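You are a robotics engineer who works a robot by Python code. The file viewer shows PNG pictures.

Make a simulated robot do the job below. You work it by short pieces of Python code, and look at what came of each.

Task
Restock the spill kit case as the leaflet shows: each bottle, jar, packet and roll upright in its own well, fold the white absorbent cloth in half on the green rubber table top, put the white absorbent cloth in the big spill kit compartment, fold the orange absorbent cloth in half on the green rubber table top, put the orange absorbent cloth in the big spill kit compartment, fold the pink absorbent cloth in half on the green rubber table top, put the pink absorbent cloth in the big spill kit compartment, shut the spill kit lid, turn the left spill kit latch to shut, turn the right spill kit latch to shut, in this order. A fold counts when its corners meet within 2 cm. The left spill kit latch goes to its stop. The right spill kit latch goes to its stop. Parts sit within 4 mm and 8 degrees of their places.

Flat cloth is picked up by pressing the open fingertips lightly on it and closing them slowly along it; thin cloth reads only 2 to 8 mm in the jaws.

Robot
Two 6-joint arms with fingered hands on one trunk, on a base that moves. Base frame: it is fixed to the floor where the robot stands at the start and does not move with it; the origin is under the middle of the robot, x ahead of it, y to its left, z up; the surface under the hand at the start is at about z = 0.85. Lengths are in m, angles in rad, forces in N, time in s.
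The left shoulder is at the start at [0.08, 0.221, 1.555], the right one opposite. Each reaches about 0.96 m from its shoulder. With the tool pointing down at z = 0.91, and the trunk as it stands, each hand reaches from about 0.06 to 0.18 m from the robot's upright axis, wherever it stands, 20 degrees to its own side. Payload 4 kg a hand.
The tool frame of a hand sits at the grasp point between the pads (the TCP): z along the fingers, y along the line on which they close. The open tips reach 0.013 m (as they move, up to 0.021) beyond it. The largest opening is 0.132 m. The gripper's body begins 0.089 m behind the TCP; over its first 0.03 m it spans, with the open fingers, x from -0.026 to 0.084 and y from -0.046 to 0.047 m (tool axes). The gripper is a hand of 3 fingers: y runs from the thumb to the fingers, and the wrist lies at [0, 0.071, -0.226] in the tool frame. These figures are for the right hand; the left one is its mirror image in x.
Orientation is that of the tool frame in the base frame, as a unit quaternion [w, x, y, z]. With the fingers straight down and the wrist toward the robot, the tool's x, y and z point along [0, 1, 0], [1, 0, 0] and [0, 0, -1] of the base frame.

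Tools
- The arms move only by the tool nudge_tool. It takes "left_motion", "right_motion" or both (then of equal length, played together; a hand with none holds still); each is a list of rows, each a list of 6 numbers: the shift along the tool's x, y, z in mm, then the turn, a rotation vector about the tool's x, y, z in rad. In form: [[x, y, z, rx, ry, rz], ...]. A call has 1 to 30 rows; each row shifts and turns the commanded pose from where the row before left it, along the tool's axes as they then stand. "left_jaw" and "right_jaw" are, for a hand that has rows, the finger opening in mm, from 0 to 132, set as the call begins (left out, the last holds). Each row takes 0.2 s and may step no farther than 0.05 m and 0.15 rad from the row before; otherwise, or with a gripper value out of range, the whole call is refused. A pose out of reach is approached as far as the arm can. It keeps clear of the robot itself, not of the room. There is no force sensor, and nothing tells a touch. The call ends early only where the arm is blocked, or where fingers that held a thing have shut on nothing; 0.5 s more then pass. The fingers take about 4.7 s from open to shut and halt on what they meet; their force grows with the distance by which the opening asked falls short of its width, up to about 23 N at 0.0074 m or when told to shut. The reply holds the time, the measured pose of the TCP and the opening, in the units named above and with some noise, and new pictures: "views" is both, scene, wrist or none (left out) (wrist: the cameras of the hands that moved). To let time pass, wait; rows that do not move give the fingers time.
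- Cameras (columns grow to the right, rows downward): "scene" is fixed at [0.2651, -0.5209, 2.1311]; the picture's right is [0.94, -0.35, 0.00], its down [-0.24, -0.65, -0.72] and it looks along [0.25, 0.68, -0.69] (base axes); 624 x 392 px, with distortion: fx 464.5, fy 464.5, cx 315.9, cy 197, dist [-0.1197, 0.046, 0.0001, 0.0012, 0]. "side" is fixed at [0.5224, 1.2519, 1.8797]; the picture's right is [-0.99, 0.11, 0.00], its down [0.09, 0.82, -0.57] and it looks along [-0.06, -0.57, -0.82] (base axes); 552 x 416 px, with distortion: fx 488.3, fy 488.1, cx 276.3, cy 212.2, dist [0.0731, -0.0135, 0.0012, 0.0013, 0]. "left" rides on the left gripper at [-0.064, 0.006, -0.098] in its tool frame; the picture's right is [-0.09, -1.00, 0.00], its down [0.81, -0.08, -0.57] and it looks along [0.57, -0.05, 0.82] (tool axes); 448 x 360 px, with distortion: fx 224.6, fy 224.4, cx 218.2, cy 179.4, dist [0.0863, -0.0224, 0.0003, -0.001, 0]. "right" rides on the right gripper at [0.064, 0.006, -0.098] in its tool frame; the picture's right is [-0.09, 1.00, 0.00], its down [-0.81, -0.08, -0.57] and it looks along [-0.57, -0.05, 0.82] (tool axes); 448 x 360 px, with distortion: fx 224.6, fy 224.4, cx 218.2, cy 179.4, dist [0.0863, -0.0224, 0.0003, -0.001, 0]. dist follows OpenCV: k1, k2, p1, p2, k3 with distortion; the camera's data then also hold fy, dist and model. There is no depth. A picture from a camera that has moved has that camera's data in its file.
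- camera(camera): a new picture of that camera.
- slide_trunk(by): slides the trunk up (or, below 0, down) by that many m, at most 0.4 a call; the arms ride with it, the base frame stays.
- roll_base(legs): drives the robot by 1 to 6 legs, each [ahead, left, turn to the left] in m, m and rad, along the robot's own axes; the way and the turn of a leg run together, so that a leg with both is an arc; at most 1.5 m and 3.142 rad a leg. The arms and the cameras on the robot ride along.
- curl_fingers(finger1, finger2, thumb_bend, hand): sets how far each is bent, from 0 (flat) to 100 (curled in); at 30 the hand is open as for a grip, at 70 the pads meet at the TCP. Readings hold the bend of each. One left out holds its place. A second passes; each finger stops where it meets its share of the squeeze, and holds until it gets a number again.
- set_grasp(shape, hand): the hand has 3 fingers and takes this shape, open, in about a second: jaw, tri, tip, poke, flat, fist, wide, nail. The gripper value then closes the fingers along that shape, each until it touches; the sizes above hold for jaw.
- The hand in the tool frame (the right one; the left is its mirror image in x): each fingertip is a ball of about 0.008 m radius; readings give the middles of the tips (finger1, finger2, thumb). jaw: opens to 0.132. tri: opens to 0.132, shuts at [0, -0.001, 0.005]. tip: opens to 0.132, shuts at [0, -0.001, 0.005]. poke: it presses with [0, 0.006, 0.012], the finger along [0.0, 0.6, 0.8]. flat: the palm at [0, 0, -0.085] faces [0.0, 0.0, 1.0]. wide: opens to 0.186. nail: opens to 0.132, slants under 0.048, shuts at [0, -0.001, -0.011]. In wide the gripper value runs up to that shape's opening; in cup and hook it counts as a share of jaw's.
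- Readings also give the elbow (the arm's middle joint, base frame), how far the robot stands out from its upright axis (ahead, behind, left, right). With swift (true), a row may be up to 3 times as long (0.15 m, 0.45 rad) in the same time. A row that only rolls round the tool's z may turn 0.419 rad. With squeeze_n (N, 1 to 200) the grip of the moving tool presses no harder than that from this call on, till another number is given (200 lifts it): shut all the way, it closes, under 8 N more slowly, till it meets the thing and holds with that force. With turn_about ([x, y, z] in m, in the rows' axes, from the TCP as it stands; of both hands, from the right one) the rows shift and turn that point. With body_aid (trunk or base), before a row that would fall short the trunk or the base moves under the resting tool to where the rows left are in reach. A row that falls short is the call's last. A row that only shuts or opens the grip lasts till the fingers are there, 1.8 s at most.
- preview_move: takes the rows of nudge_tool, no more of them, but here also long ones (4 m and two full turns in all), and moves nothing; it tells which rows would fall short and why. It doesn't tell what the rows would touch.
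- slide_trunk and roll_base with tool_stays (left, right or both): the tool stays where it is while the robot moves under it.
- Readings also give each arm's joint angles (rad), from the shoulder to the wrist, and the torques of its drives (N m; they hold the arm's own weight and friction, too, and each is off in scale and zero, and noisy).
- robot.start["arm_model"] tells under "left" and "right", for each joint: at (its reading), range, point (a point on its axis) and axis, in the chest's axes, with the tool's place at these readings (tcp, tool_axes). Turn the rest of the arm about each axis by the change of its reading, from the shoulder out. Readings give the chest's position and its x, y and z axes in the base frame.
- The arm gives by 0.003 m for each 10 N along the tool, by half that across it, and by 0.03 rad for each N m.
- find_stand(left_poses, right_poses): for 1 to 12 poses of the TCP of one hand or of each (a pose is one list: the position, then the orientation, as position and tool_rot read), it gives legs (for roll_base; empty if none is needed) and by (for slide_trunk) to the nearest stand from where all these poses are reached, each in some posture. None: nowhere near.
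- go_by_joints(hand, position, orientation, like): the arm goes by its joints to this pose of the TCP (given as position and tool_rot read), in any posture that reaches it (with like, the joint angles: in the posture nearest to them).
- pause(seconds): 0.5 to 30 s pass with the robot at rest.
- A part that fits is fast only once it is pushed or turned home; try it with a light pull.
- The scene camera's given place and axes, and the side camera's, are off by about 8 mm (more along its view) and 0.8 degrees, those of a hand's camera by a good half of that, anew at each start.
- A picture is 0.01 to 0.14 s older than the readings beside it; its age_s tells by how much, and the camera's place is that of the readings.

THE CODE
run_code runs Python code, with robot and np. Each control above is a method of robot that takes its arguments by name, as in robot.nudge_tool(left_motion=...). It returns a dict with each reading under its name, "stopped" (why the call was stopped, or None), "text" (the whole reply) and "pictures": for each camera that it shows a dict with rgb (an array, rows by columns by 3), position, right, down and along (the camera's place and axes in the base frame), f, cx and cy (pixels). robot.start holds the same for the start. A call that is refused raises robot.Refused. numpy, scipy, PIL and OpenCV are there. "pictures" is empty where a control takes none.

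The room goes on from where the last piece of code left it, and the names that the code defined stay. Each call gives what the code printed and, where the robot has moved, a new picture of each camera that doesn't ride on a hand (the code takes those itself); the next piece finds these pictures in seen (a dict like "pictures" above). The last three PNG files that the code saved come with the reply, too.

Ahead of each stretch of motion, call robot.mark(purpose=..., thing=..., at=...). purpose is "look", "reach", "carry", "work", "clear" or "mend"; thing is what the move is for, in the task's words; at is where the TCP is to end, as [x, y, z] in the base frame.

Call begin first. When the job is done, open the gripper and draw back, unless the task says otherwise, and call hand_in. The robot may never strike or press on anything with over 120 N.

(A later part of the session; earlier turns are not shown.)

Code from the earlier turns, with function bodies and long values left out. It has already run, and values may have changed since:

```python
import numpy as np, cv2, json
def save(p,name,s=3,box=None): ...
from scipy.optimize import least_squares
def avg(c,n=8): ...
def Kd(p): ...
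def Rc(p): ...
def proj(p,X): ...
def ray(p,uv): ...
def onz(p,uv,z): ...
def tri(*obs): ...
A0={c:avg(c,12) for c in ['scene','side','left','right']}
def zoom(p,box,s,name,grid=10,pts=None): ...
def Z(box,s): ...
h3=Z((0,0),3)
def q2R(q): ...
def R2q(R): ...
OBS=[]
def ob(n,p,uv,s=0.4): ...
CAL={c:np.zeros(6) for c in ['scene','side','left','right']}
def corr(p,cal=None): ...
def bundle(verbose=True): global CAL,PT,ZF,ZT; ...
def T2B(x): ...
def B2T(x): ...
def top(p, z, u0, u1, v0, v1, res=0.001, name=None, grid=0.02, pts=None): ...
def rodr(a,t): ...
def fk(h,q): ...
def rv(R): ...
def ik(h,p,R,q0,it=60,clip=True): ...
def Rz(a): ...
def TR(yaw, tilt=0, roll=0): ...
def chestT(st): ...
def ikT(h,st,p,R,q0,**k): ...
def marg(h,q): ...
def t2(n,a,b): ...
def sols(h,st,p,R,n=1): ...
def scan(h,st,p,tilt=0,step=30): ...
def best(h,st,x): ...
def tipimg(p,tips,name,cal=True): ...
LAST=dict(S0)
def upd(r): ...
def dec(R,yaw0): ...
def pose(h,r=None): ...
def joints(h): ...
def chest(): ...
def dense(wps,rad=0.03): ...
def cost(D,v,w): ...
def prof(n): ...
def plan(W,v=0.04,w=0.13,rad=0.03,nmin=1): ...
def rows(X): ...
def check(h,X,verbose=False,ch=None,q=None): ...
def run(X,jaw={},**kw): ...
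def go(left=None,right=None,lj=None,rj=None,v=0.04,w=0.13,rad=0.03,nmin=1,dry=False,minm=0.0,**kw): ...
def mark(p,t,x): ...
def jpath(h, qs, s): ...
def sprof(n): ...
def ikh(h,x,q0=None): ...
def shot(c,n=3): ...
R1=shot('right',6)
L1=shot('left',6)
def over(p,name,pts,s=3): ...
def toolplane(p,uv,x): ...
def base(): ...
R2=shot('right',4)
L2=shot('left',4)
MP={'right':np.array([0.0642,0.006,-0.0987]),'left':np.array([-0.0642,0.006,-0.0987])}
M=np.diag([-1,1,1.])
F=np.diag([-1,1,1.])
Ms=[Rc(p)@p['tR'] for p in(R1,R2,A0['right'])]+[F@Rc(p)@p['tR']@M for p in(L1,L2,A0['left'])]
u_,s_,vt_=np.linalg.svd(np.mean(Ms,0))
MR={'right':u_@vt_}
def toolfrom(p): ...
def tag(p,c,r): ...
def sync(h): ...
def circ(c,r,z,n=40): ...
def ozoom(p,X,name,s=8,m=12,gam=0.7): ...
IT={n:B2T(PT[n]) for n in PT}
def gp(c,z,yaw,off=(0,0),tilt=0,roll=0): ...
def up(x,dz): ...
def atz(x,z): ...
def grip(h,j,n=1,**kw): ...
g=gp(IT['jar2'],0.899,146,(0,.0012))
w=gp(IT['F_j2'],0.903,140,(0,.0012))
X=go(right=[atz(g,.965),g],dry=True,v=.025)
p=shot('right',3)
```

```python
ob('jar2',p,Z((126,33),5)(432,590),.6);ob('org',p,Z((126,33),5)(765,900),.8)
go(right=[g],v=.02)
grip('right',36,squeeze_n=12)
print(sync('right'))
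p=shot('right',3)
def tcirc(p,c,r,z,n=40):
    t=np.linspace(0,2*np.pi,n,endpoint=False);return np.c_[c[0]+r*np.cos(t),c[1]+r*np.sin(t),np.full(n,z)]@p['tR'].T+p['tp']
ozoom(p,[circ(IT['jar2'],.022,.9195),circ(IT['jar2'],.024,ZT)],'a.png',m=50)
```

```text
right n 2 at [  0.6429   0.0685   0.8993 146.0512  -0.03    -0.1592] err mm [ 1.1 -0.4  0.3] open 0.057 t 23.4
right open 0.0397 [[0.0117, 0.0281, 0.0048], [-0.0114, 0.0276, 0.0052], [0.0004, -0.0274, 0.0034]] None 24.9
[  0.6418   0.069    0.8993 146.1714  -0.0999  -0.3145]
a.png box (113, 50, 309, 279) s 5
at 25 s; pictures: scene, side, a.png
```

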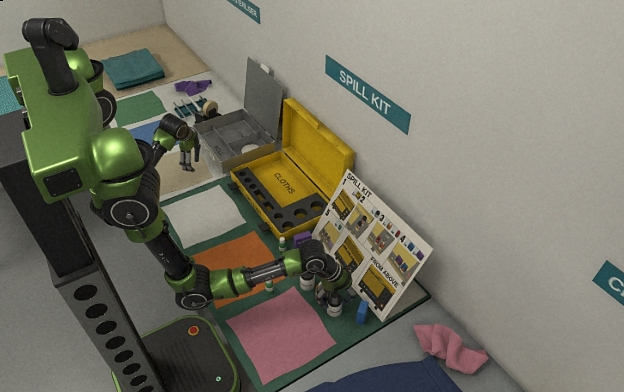

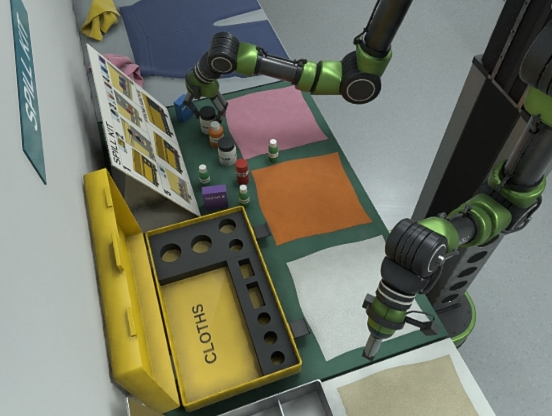

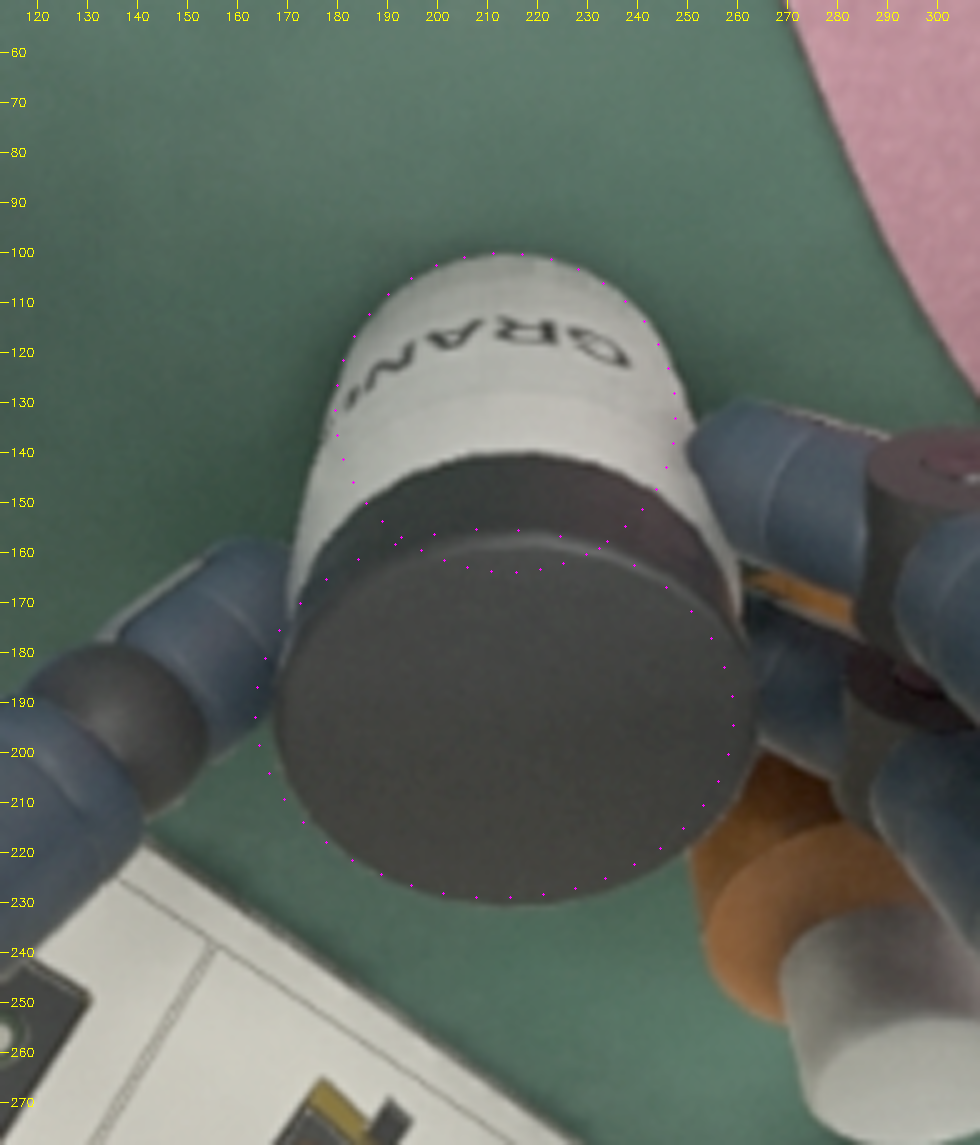

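```python
g=pose('right'); w=gp(IT['F_j2'],0.903,140,(0,.0012))
mark('carry','jar',w)
go(right=[atz(g,.995),(0.68,0.42,.995,142,0,0),atz(w,.99),atz(w,.948)],rad=[.03,.08,.025],v=.04)
print(sync('right'))
p=shot('right',3)
from scipy.ndimage import map_coordinates,gaussian_filter
def edgefit(p,model,x0,search=(5,3,2),prior=None,thr=3,sign=None):
    # model(x)-> (pts Nx3 base, tangents Nx3)
    q=corr(p);im=gaussian_filter(p['rgb'].astype(float),(.7,.7,0));x=np.array(x0,float)
    for sr in search:
        P,T=model(x);uv=proj(q,P);t=proj(q,P+T*1e-4)-uv;t/=np.linalg.norm(t,axis=1,keepdims=True)+1e-12;n=np.c_[t[:,1],-t[:,0]]
        s=np.arange(-sr-.5,sr+.51,.25);S=uv[:,None]+s[None,:,None]*n[:,None]
        I=np.stack([map_coordinates(im[...,c],[S[...,1],S[...,0]],order=1,mode='nearest') for c in range(3)],-1)
        G=np.linalg.norm(I[:,4:]-I[:,:-4],axis=-1);sm=s[2:-2]
        k=G.argmax(1);g_=G.max(1);ok=(g_>thr)&(k>0)&(k<len(sm)-1)
        off=np.array([np.sum(sm[max(0,j-3):j+4]*np.clip(G[i,max(0,j-3):j+4]-.7*g_[i],0,None))/max(1e-9,np.sum(np.clip(G[i,max(0,j-3):j+4]-.7*g_[i],0,None))) for i,j in enumerate(k)])
        E=uv+off[:,None]*n
        def f(y):
            r=np.sum((proj(q,model(y)[0])-E)*n,1)[ok]/.3
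            return r if prior is None else np.r_[r,(y-x0)/np.array(prior)]
        so=least_squares(f,x,loss='cauchy',x_scale=.001);x=so.x
    r=f(x)[:ok.sum()]*.3
    return x,int((abs(r)<.6).sum()),len(ok),E[ok]
def arc(c,r,z,a0=0,a1=360,n=40):
    t=np.radians(np.linspace(a0,a1,n));return T2B(np.c_[c[0]+r*np.cos(t),c[1]+r*np.sin(t),np.full(n,z)]),T2B(np.c_[-np.sin(t),np.cos(t),0*t])
def cat(*a): return np.vstack([x[0] for x in a]),np.vstack([x[1] for x in a])
x=pose('right')
ozoom(p,[circ(x,.022,x[2]+.0202),circ(x,.024,x[2]-.0476),circ(IT['F_j2'],.0255,ZF),circ(IT['F_j1'],.0255,ZF),circ(IT['F_org'],.0213,ZF)],'a.png',m=20)
```

```text
right n 18 at [  0.8356   0.4674   0.9454 140.1723   0.0166   0.4127] err mm [ 1.9 -0.2 -2.6] open 0.04 t 29.9
[  0.8346   0.4677   0.9455 140.2693  -0.1073   0.2924]
a.png box (141, 0, 448, 249) s 4
at 30 s; pictures: scene, side, a.png
```

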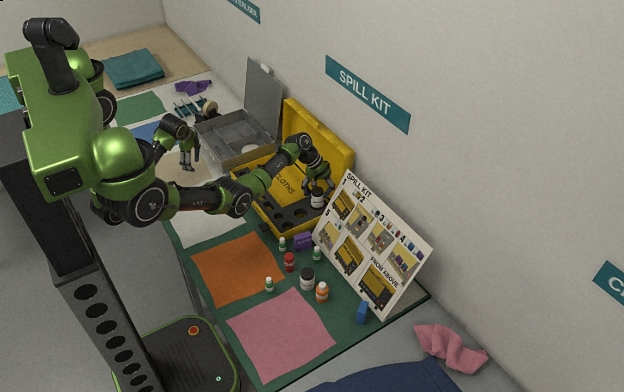

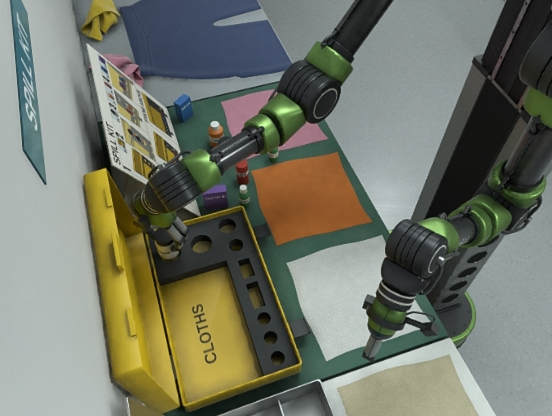

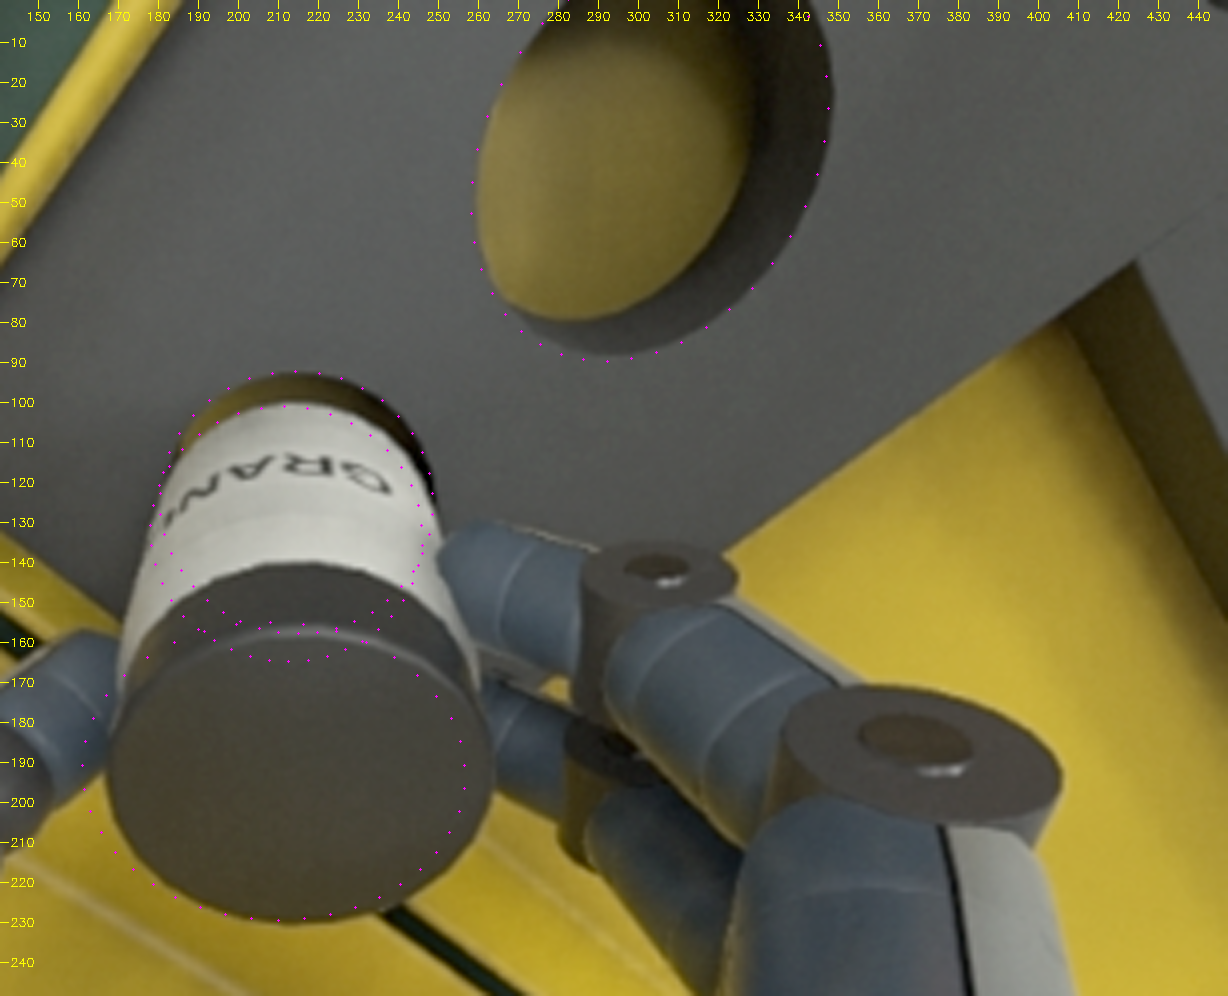

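```python
def camang(p):
    d=B2T(corr(p)['position']-p['tp']);return np.degrees(np.arctan2(d[1],d[0]))
def fitc(p,c,r,z,a0=0,a1=360,fr=False,search=(6,3,2),n=40):
    if fr: x,k,N,E=edgefit(p,lambda x:arc(x,x[2],z,a0,a1,n),[c[0],c[1],r],search,prior=[.01,.01,.003])
    else: x,k,N,E=edgefit(p,lambda x:arc(x,r,z,a0,a1,n),[c[0],c[1]],search,prior=[.01,.01])
    return x,'%d/%d'%(k,N)
a=camang(p);x=pose('right');R=TR(*x[3:]);c0=x[:3]+R@[0,.002,0]
for fr in (False,True):
  print('top',fitc(p,c0,.022,x[2]+.0202,fr=fr),'\nbot',fitc(p,c0,.024,x[2]-.0476,a-70,a+70,fr=fr),'\nwell',fitc(p,IT['F_j2'],.0255,ZF,a-65,a+65,fr=fr,search=(2,2)),'\nj1',fitc(p,IT['F_j1'],.0255,ZF,-60,130,fr=fr))
print(x,IT['F_j2'],IT['F_j1'])
```

```text
top (array([0.8334, 0.4702]), '22/40') 
bot (array([0.833 , 0.4686]), '40/40') 
well (array([0.8325, 0.469 ]), '37/40') 
j1 (array([0.7576, 0.4683]), '38/40')
top (array([0.833 , 0.4702, 0.0223]), '31/40') 
bot (array([0.8333, 0.4688, 0.0243]), '40/40') 
well (array([0.8322, 0.4688, 0.0252]), '37/40') 
j1 (array([0.7577, 0.4684, 0.0254]), '38/40')
[  0.8346   0.4677   0.9455 140.2693  -0.1073   0.2924] [0.8328 0.4683 0.8857] [0.7587 0.4686 0.8857]
at 30 s; pictures: none, as the robot has not moved
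```

```python
zf,k,N,_=edgefit(p,lambda y:arc((0.7577,0.4684),.0254,y[0],-10,110),[0.8555],(5,3,2));print('floor',zf,k,N)
ZB=float(zf[0])
t=x+[-.0008,-.0002,0,0,0,0];t[2]=ZB+.0476+.0005
print(t)
tq0=np.array(LAST['right_joint torques'])
go(right=[atz(t,.938),t],v=.012,rad=.004)
print(sync('right'),np.array(LAST['right_joint torques'])-tq0)
p2=shot('right',2);x2=pose('right')
ozoom(p2,[circ(x2,.022,x2[2]+.0202),circ(IT['F_j2'],.0255,ZF)],'a.png',m=40)
```

```text
floor [0.858] 34 40
[  0.8338   0.4675   0.9061 140.2693  -0.1073   0.2924]
right n 5 at [  0.8349   0.4667   0.907  140.1723   0.0166   0.4127] err mm [ 1.2 -0.8  0.9] open 0.04 t 31.2
[  0.8339   0.4672   0.9071 140.3023  -0.1152   0.3005] [-1.28 -0.3  -0.7  -1.19  0.07  0.04  0.17]
a.png box (121, 72, 296, 269) s 6
at 31 s; pictures: scene, side, a.png
```

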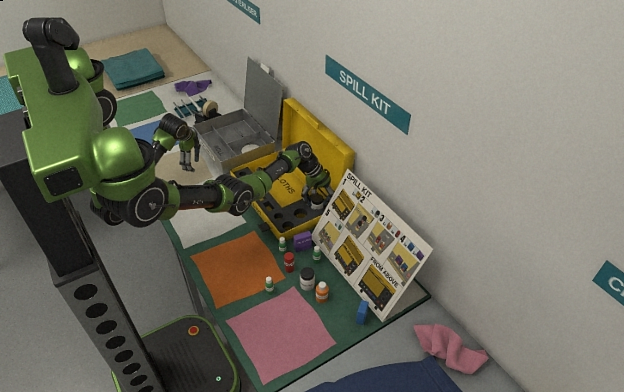

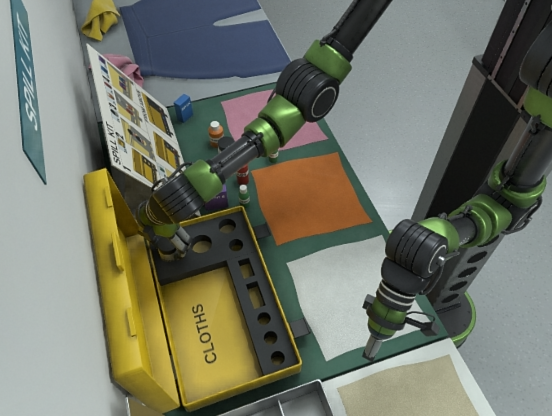

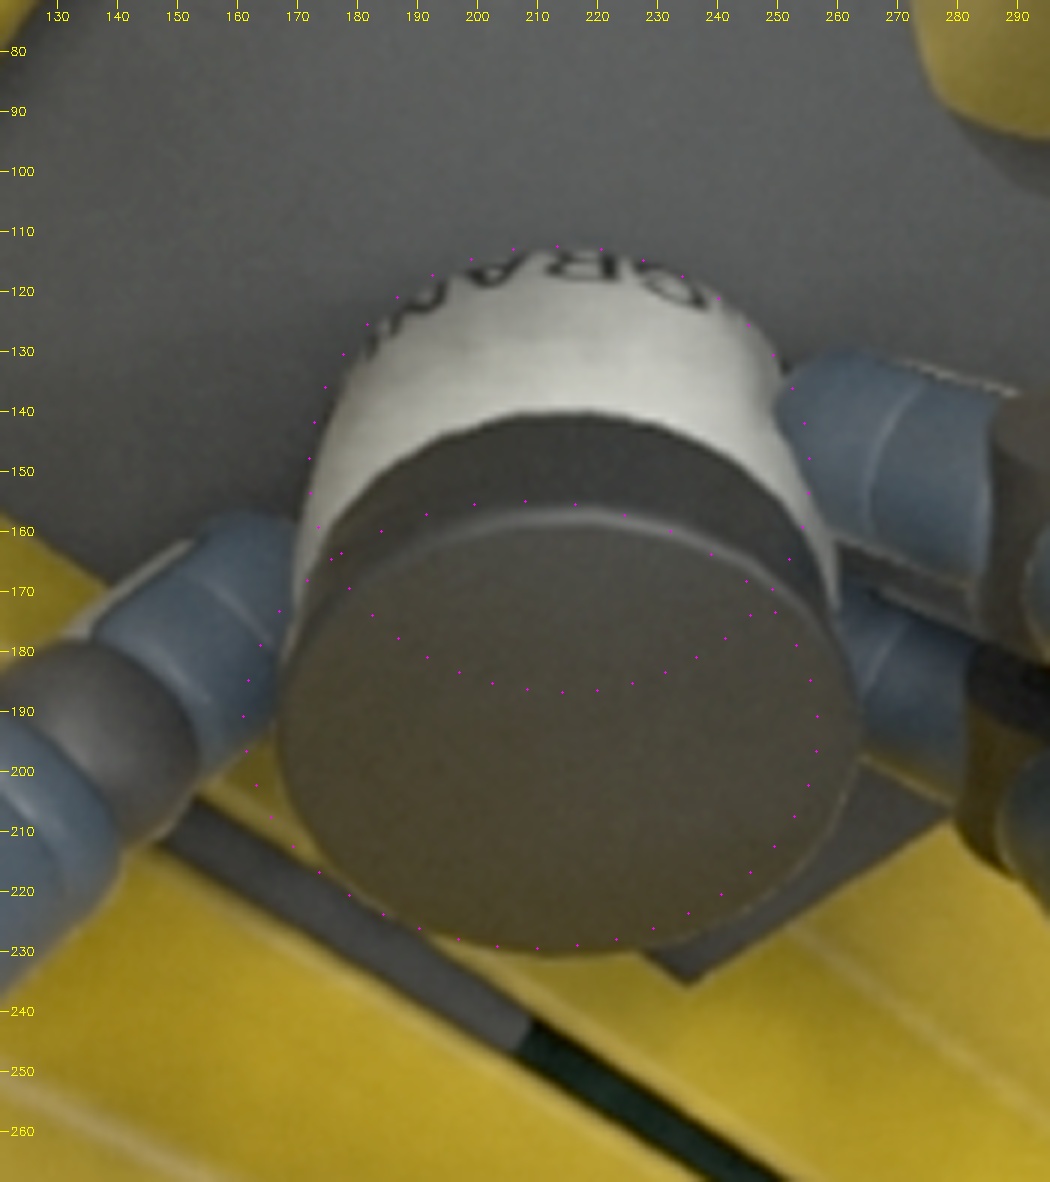

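```python
go(right=[up(x2,-.0025)])
print(sync('right'),np.array(LAST['right_joint torques'])-tq0)
pa=shot('right',2);xa=pose('right')
mark('clear','jar',xa)
grip('right',55)
pb=shot('right',2)
def fitcz(p,c,r,z,a0=0,a1=360,search=(6,3,2)):
    x,k,N,E=edgefit(p,lambda x:arc(x,r,x[2],a0,a1,50),[c[0],c[1],z],search,prior=[.01,.01,.01]);return x,'%d/%d'%(k,N)
for pp,xx in((p2,x2),(pa,xa),(pb,xa)): print(fitcz(pp,(.833,.47),.0223,xx[2]+.0202))
save(pb,'a.png',2)
```

```text
right n 1 at [  0.8349   0.4674   0.9062 140.1723   0.0166   0.4127] err mm [1.  0.2 1.6] open 0.0403 t 31.8
[  0.8338   0.468    0.9063 140.2775  -0.1253   0.215 ] [-1.31 -1.55 -0.39 -2.32  0.28  0.07  0.18]
right open 0.055 [[0.0117, 0.0351, 0.0051], [-0.0124, 0.0346, 0.0048], [-0.0001, -0.0357, 0.0037]] None 32.9
(array([0.8321, 0.4695, 0.9279]), '30/50')
(array([0.8323, 0.4695, 0.9279]), '31/50')
(array([0.8321, 0.4691, 0.9284]), '28/50')
at 33 s; pictures: scene, side, a.png
```

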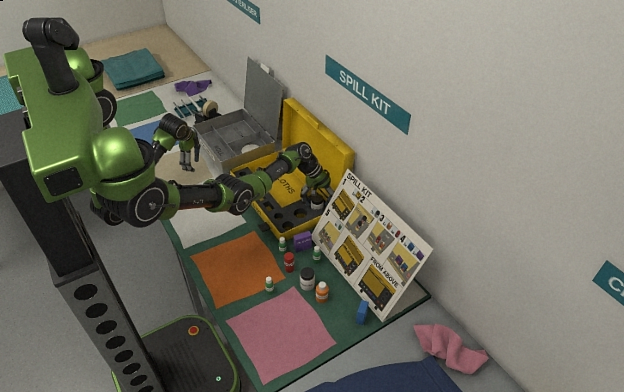

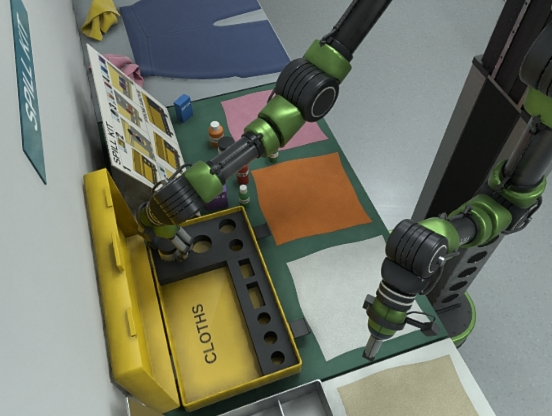

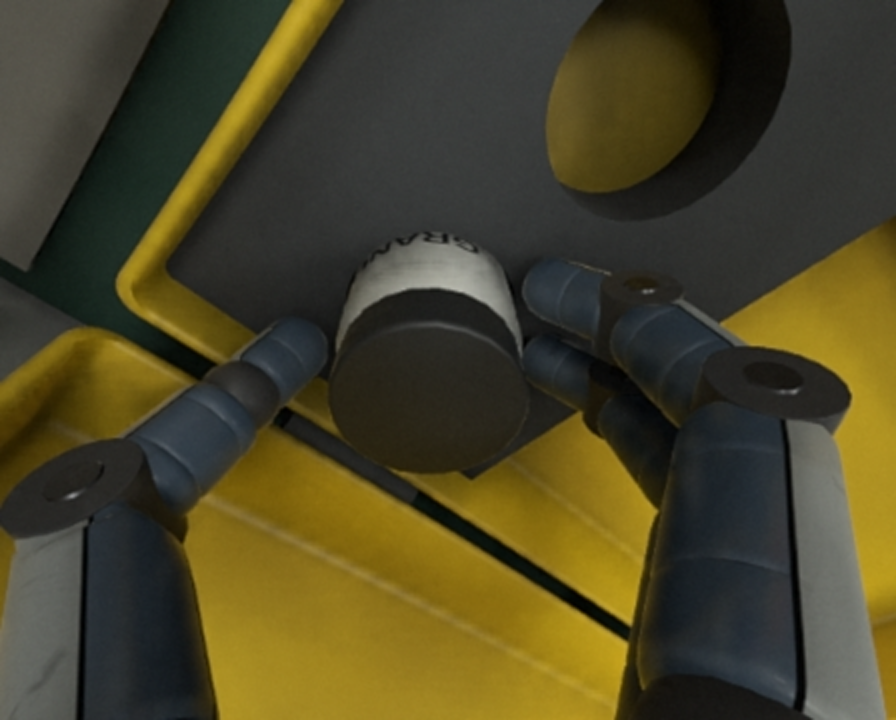

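```python
SLOW=[0.975,0.94,0.014]
def cost(D,v,w):
    d=np.diff(D,axis=0);z=(D[1:,2]+D[:-1,2])/2
    ve=v*np.ones(len(d)) if SLOW is None else np.interp(z,[SLOW[1],SLOW[0]],[min(v,SLOW[2]),v])
    if SLOW is not None: ve=np.where(d[:,2]>0,np.maximum(ve,min(v,.022)),ve)
    return np.r_[0,np.cumsum(np.maximum(np.linalg.norm(d[:,:3],axis=1)/ve,np.radians(np.linalg.norm(d[:,3:],axis=1))/w)+1e-9)]
x=sync('right')
g=gp(IT['jar1'],0.899,140,(0,.0015))
mark('reach','jar',g)
go(right=[atz(x,.98),(0.69,0.40,.98,140,0,0),atz(g,.98),g],rj=58,rad=[.025,.08,.025],v=.045)
print(sync('right'),g)
p=shot('right',2)
print(fitcz(p,IT['jar1'],.0223,.92),IT['jar1'])
save(p,'a.png',2)
```

```text
right n 17 at [  0.621    0.2011   0.8994 139.9172   0.1959   0.1189] err mm [-1.   0.4  0.4] open 0.0576 t 37.4
[  0.62     0.2016   0.8995 139.9557   0.1017  -0.017 ] [  0.6221   0.2007   0.899  140.       0.       0.    ]
(array([0.622 , 0.202 , 0.9186]), '36/50') [0.6209 0.2017 0.9188]
at 37 s; pictures: scene, side, a.png
```

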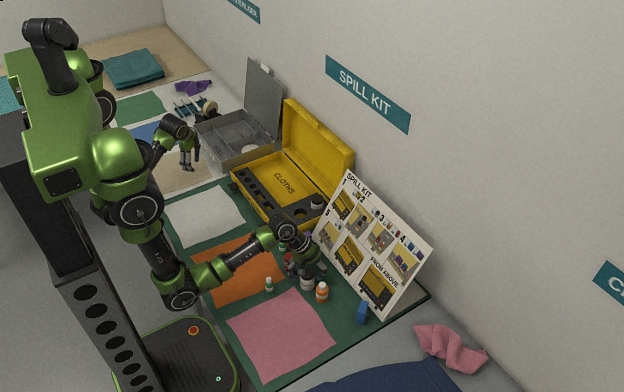

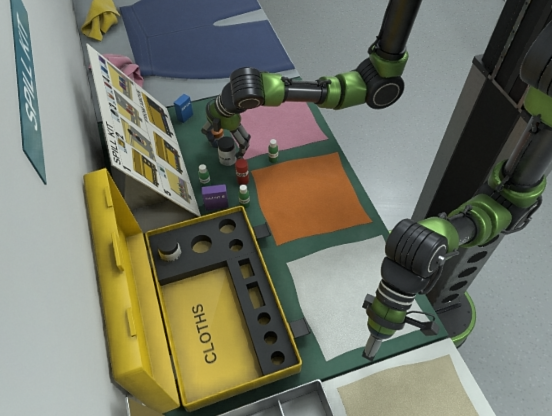

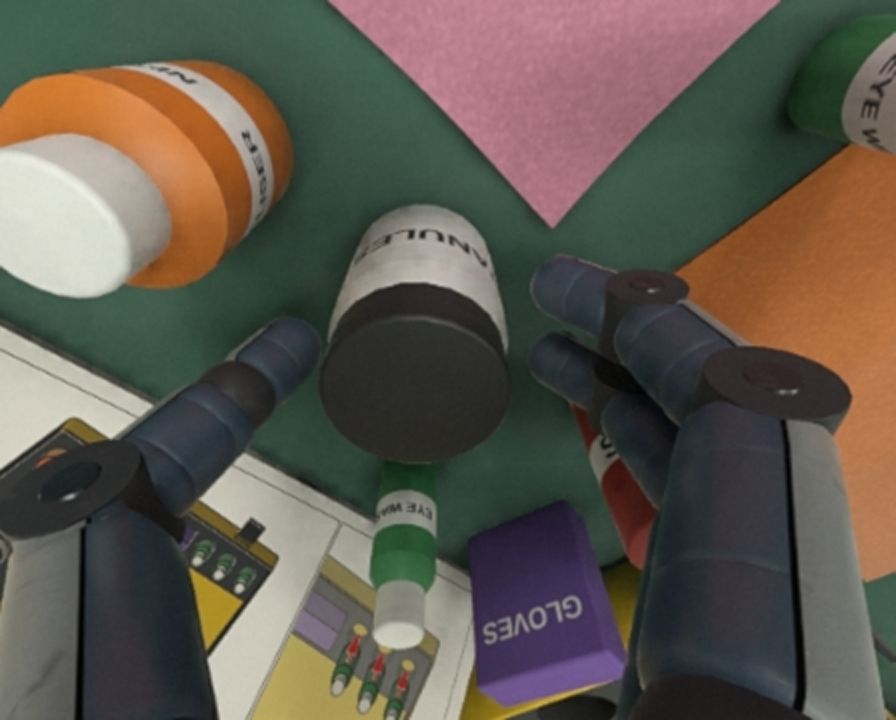

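```python
def closeat(h,t,j,**kw):
    x=sync(h);r=rows(np.array([x,t]))+[[0]*6]
    r=upd(robot.nudge_tool(**{h+'_motion':r,h+'_jaw':j},**kw));x=sync(h);print(h,'closed',r[h+'_opening'],r[h+'_fingertips'],r['stopped'],x,r['clock']);return x
def intool(x,c,z): return TR(*x[3:]).T@(np.array([c[0],c[1],z])-x[:3])
def measure(h,rt,dzt,rb,dzb,well,rw,off=(0,.002),name='a.png'):
    p=shot(h,3);x=sync(h);a=camang(p);c0=x[:3]+TR(*x[3:])@[off[0],off[1],0]
    t=fitc(p,c0,rt,x[2]+dzt,search=(8,3,2));b=fitc(p,c0,rb,x[2]-dzb,a-70,a+70,search=(3,2,2));wl=fitc(p,well,rw,ZF,a-60,a+60,search=(2,2))
    print('tcp',x,'\n top',t,intool(x,t[0],x[2]+dzt),'\n bot',b,intool(x,b[0],x[2]-dzb),'\n well',wl,'prior',well[:2],' corr mm',(wl[0]-b[0])*1000,(well[:2]-b[0])*1000)
    ozoom(p,[circ(t[0],rt,x[2]+dzt),arc(b[0],rb,x[2]-dzb,a-80,a+80,20)[0],arc(wl[0],rw,ZF,a-80,a+80,20)[0]],name,m=30,s=5)
    return x,t[0],b[0],wl[0]
g=closeat('right',gp((0.6216,0.2019),0.8995,140,(-.0005,.002)),36)
WJ1=np.array([0.7580,0.4686])
w=gp(WJ1,0.907,140,(-.0005,.0015))
mark('carry','jar',w)
go(right=[atz(g,.995),atz(w,.995),atz(w,.946)],rad=[.03,.03],v=.04)
x,t,b,wl=measure('right',.0223,.9195-g[2],.0243,g[2]-ZT,WJ1,.0254)
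```

```text
right closed 0.0406 [[0.0125, 0.029, 0.0047], [-0.0126, 0.0274, 0.0048], [-0.0006, -0.0296, 0.0035]] None [  0.6229   0.201    0.899  139.9701   0.0886  -0.004 ] 38.4
right n 14 at [  0.7622   0.4661   0.9466 139.9174   0.2938   0.1784] err mm [ 3.4 -1.2  0.6] open 0.0387 t 42.7
tcp [  0.7611   0.4665   0.9466 139.9432   0.1606   0.01  ] 
 top (array([0.7593, 0.4671]), '25/40') [ 0.0007  0.0017 -0.0205] 
 bot (array([0.7595, 0.467 ]), '40/40') [0.0006 0.0017 0.0473] 
 well (array([0.7583, 0.4686]), '35/40') prior [0.758  0.4686]  corr mm [-1.2347  1.6272] [-1.5482  1.5987]
a.png box (133, 62, 291, 259) s 5
at 43 s; pictures: scene, side, a.png
```

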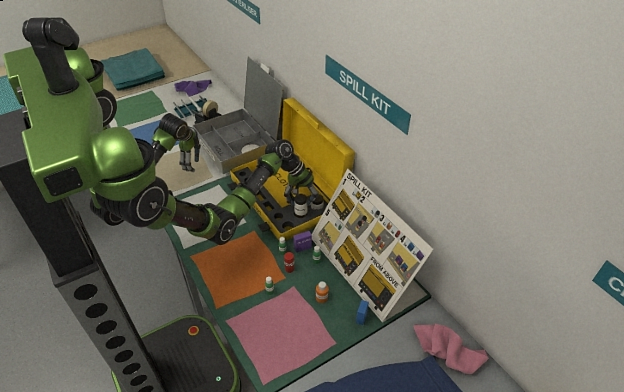

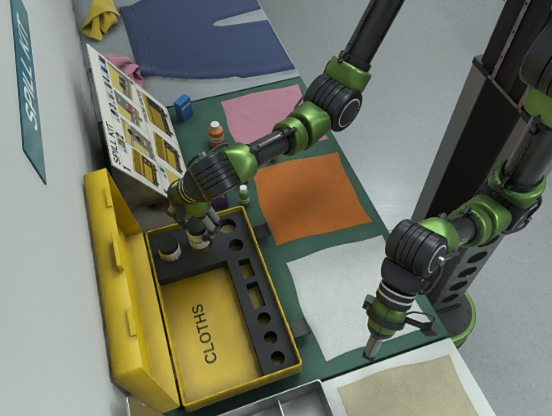

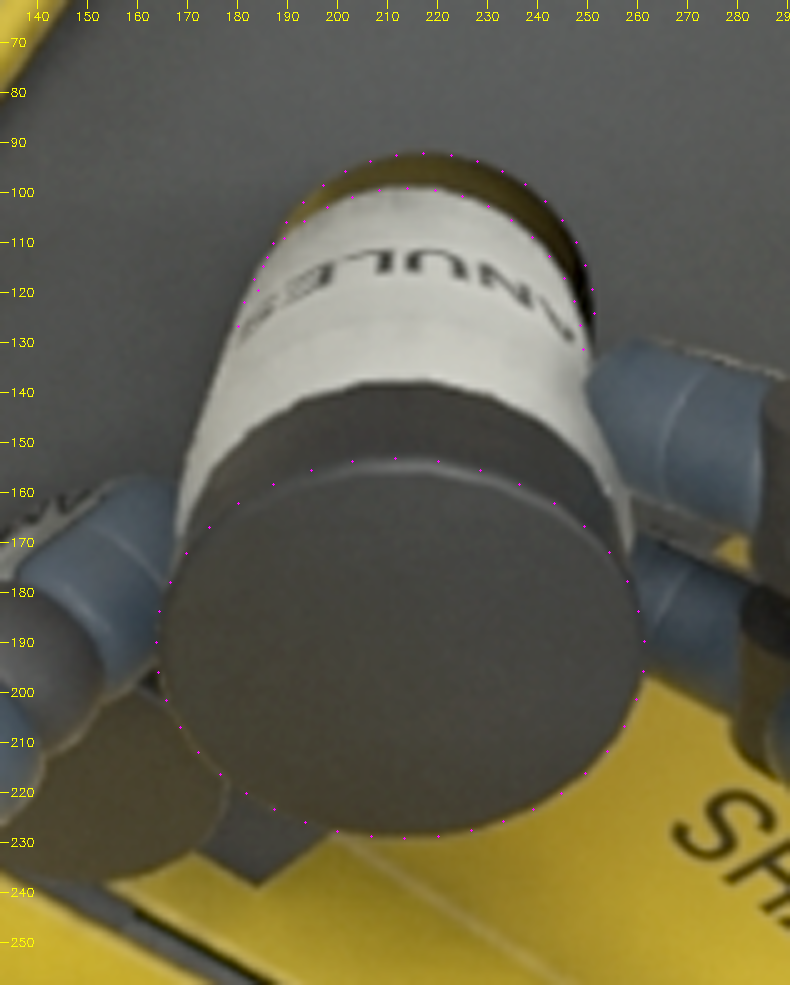

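```python
def insert(h,x,d,zseat,topc,rt,ztop,jopen,thing,dyaw=0):
    t=x+[d[0],d[1],0,dyaw,0,0];t[2]=zseat
    mark('carry',thing,t)
    go(**{h:[atz(t,x[2]-.005),t]},v=.012,rad=.003)
    x2=sync(h);p=shot(h,2);ok=abs(x2[2]-zseat)<.0025
    if rt:
        f=fitcz(p,topc[:2]+d,rt,ztop+.0075);print('seated top',f,'expected z',ztop+.0075);ok=ok and abs(f[0][2]-ztop-.0075)<.003
    print('seat',x2,ok)
    if ok:
        mark('clear',thing,x2);grip(h,jopen)
    else: save(p,'a.png',3)
    return ok
ok=insert('right',x,np.array([-.0013,.0016]),g[2]+.007,t,.0223,.9195,56,'jar')
if ok:
    x=sync('right')
    g=gp(IT['org'],0.897,150,(0,.002))
    mark('reach','orange bottle',g)
    go(right=[atz(x,.98),(0.68,0.38,.98,143,0,0),atz(g,.98),g],rj=51,rad=[.025,.08,.025],v=.045)
    print(sync('right'),g)
    p=shot('right',2);a=camang(p)
    print(fitcz(p,IT['org'],.0118,.926),fitc(p,IT['org'],.02,ZT,a-70,a+70,fr=True),IT['org'])
    save(p,'a.png',2)
```

```text
right n 5 at [  0.7604   0.4672   0.9069 139.9172   0.3533   0.0804] err mm [ 0.6 -0.9  0.9] open 0.0387 t 44.2
seated top (array([0.7572, 0.4685, 0.9283]), '32/50') expected z 0.9269999999999999
seat [  0.7594   0.4677   0.907  139.9653   0.174   -0.0111] True
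right open 0.0554 [[0.0122, 0.0364, 0.0048], [-0.012, 0.0362, 0.0046], [-0.0009, -0.038, 0.0041]] None 45.4
right n 17 at [  0.6342   0.1301   0.8971 149.8337  -0.1601   0.0247] err mm [-0.4 -0.3  0.1] open 0.0506 t 49.3
[  0.633    0.1306   0.8973 149.9242  -0.2045  -0.174 ] [  0.6347   0.1304   0.897  150.       0.       0.    ]
(array([0.632 , 0.1309, 0.927 ]), '46/50') (array([0.6328, 0.1318, 0.02  ]), '40/40') [0.6329 0.1314 0.9247]
at 49 s; pictures: scene, side, a.png
```

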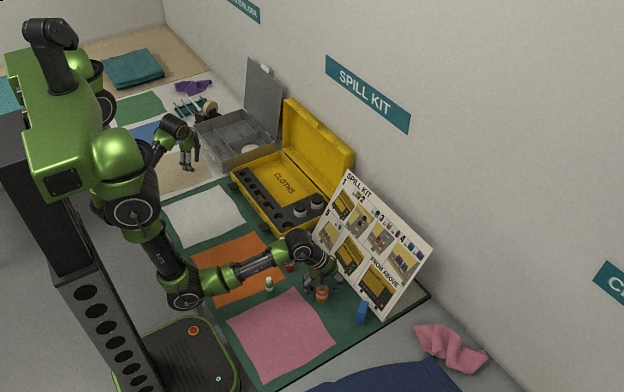

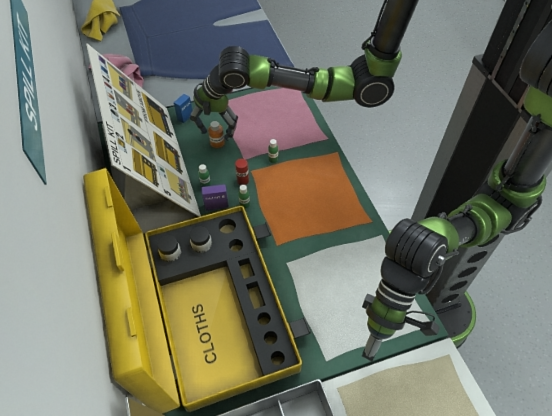

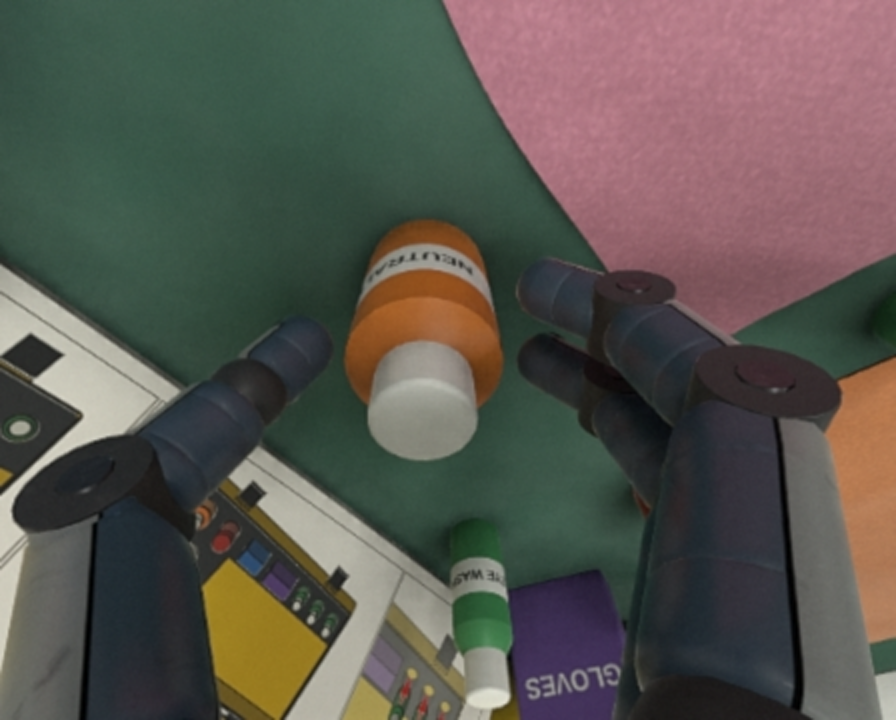

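```python
g=closeat('right',gp((0.6326,0.1314),0.8973,150,(0,.002)),28)
WO=IT['F_org'][:2]+[-.0005,0]
w=gp(WO,0.905,165,(0,.002))
mark('carry','orange bottle',w)
go(right=[atz(g,.992),atz(w,.992),atz(w,.945)],rad=[.03,.03],v=.04)
x,t,b,wl=measure('right',.0118,.927-g[2],.020,g[2]-ZT,WO,.0213)
```

```text
right closed 0.0339 [[0.012, 0.0256, 0.0051], [-0.0125, 0.0252, 0.0051], [0.0, -0.0236, 0.0041]] None [  0.6345   0.1301   0.8967 149.9313  -0.2038  -0.1823] 50.8
STOPPED stopped in row 7 (right hand): the held thing left the tool; the commanded pose is now the measured one
right n 15 at [  0.6454   0.1928   0.9915 152.8588   0.1812   0.1402] err mm [ -42.7 -246.1   46.5] open 0.0291 t 52.6
tcp [  0.6443   0.1933   0.9917 152.8875   0.0756   0.0339] 
 top (array([0.6421, 0.192 ]), '7/40') [ 0.0021  0.0014 -0.0303] 
 bot (array([0.6425, 0.1942]), '0/40') [-0.      0.0021  0.045 ] 
 well (array([0.6865, 0.4445]), '26/40') prior [0.6862 0.4394]  corr mm [ 44.0312 250.2963] [ 43.683  245.2103]
a.png box (152, 78, 325, 293) s 5
at 53 s; pictures: scene, side, a.png
```

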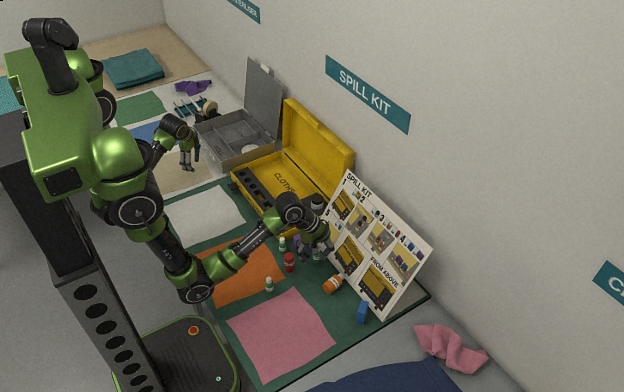

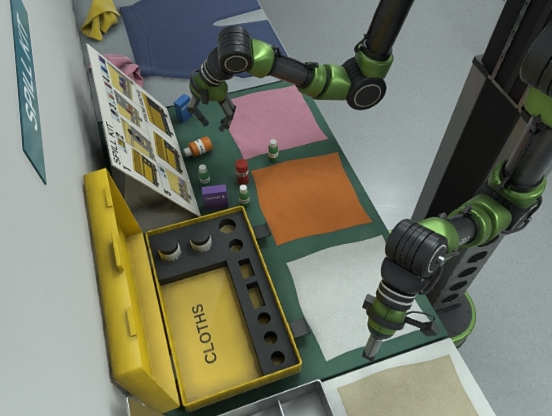

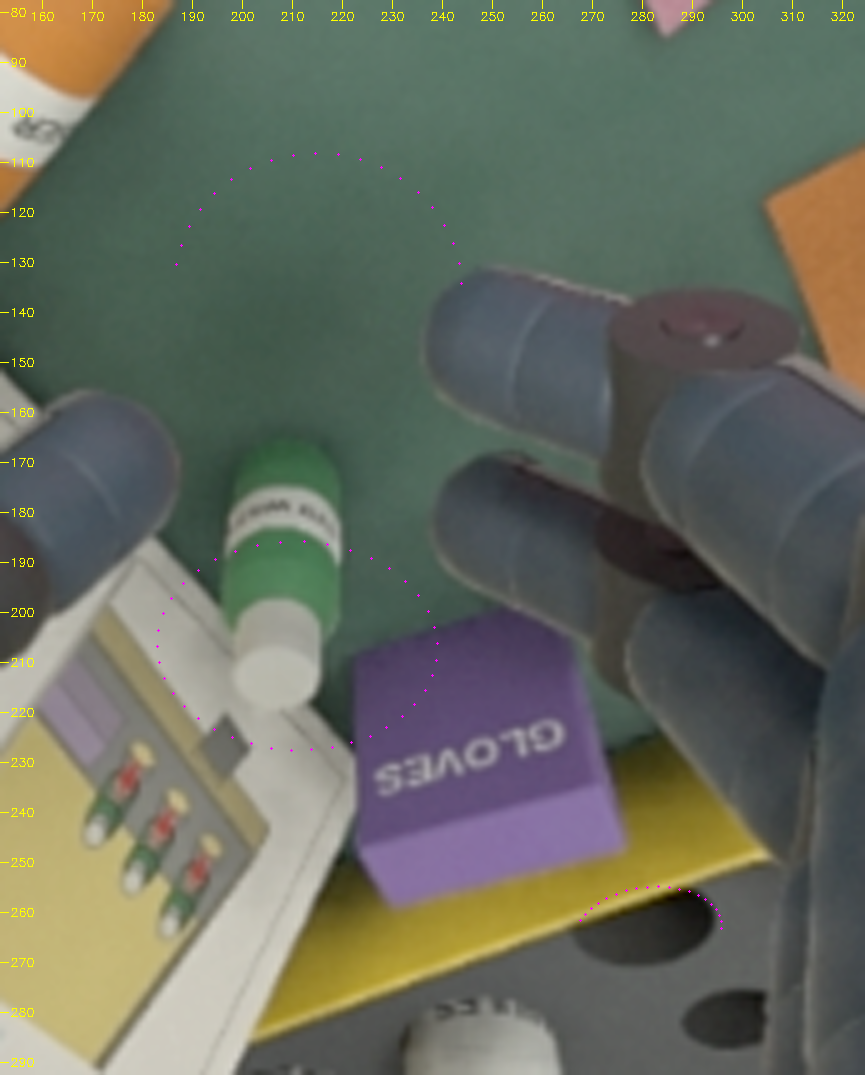

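```python
SD2=shot('side',8);SN2=shot('scene',8);R3=shot('right',4)
zoom(SD2,(160,90,260,215),9,'a.png');zoom(SN2,(290,250,380,330),12,'b.png');save(R3,'c.png',3)
print(LAST['text'])
```

```text
taken
at 53 s; pictures: a.png, b.png, c.png
```

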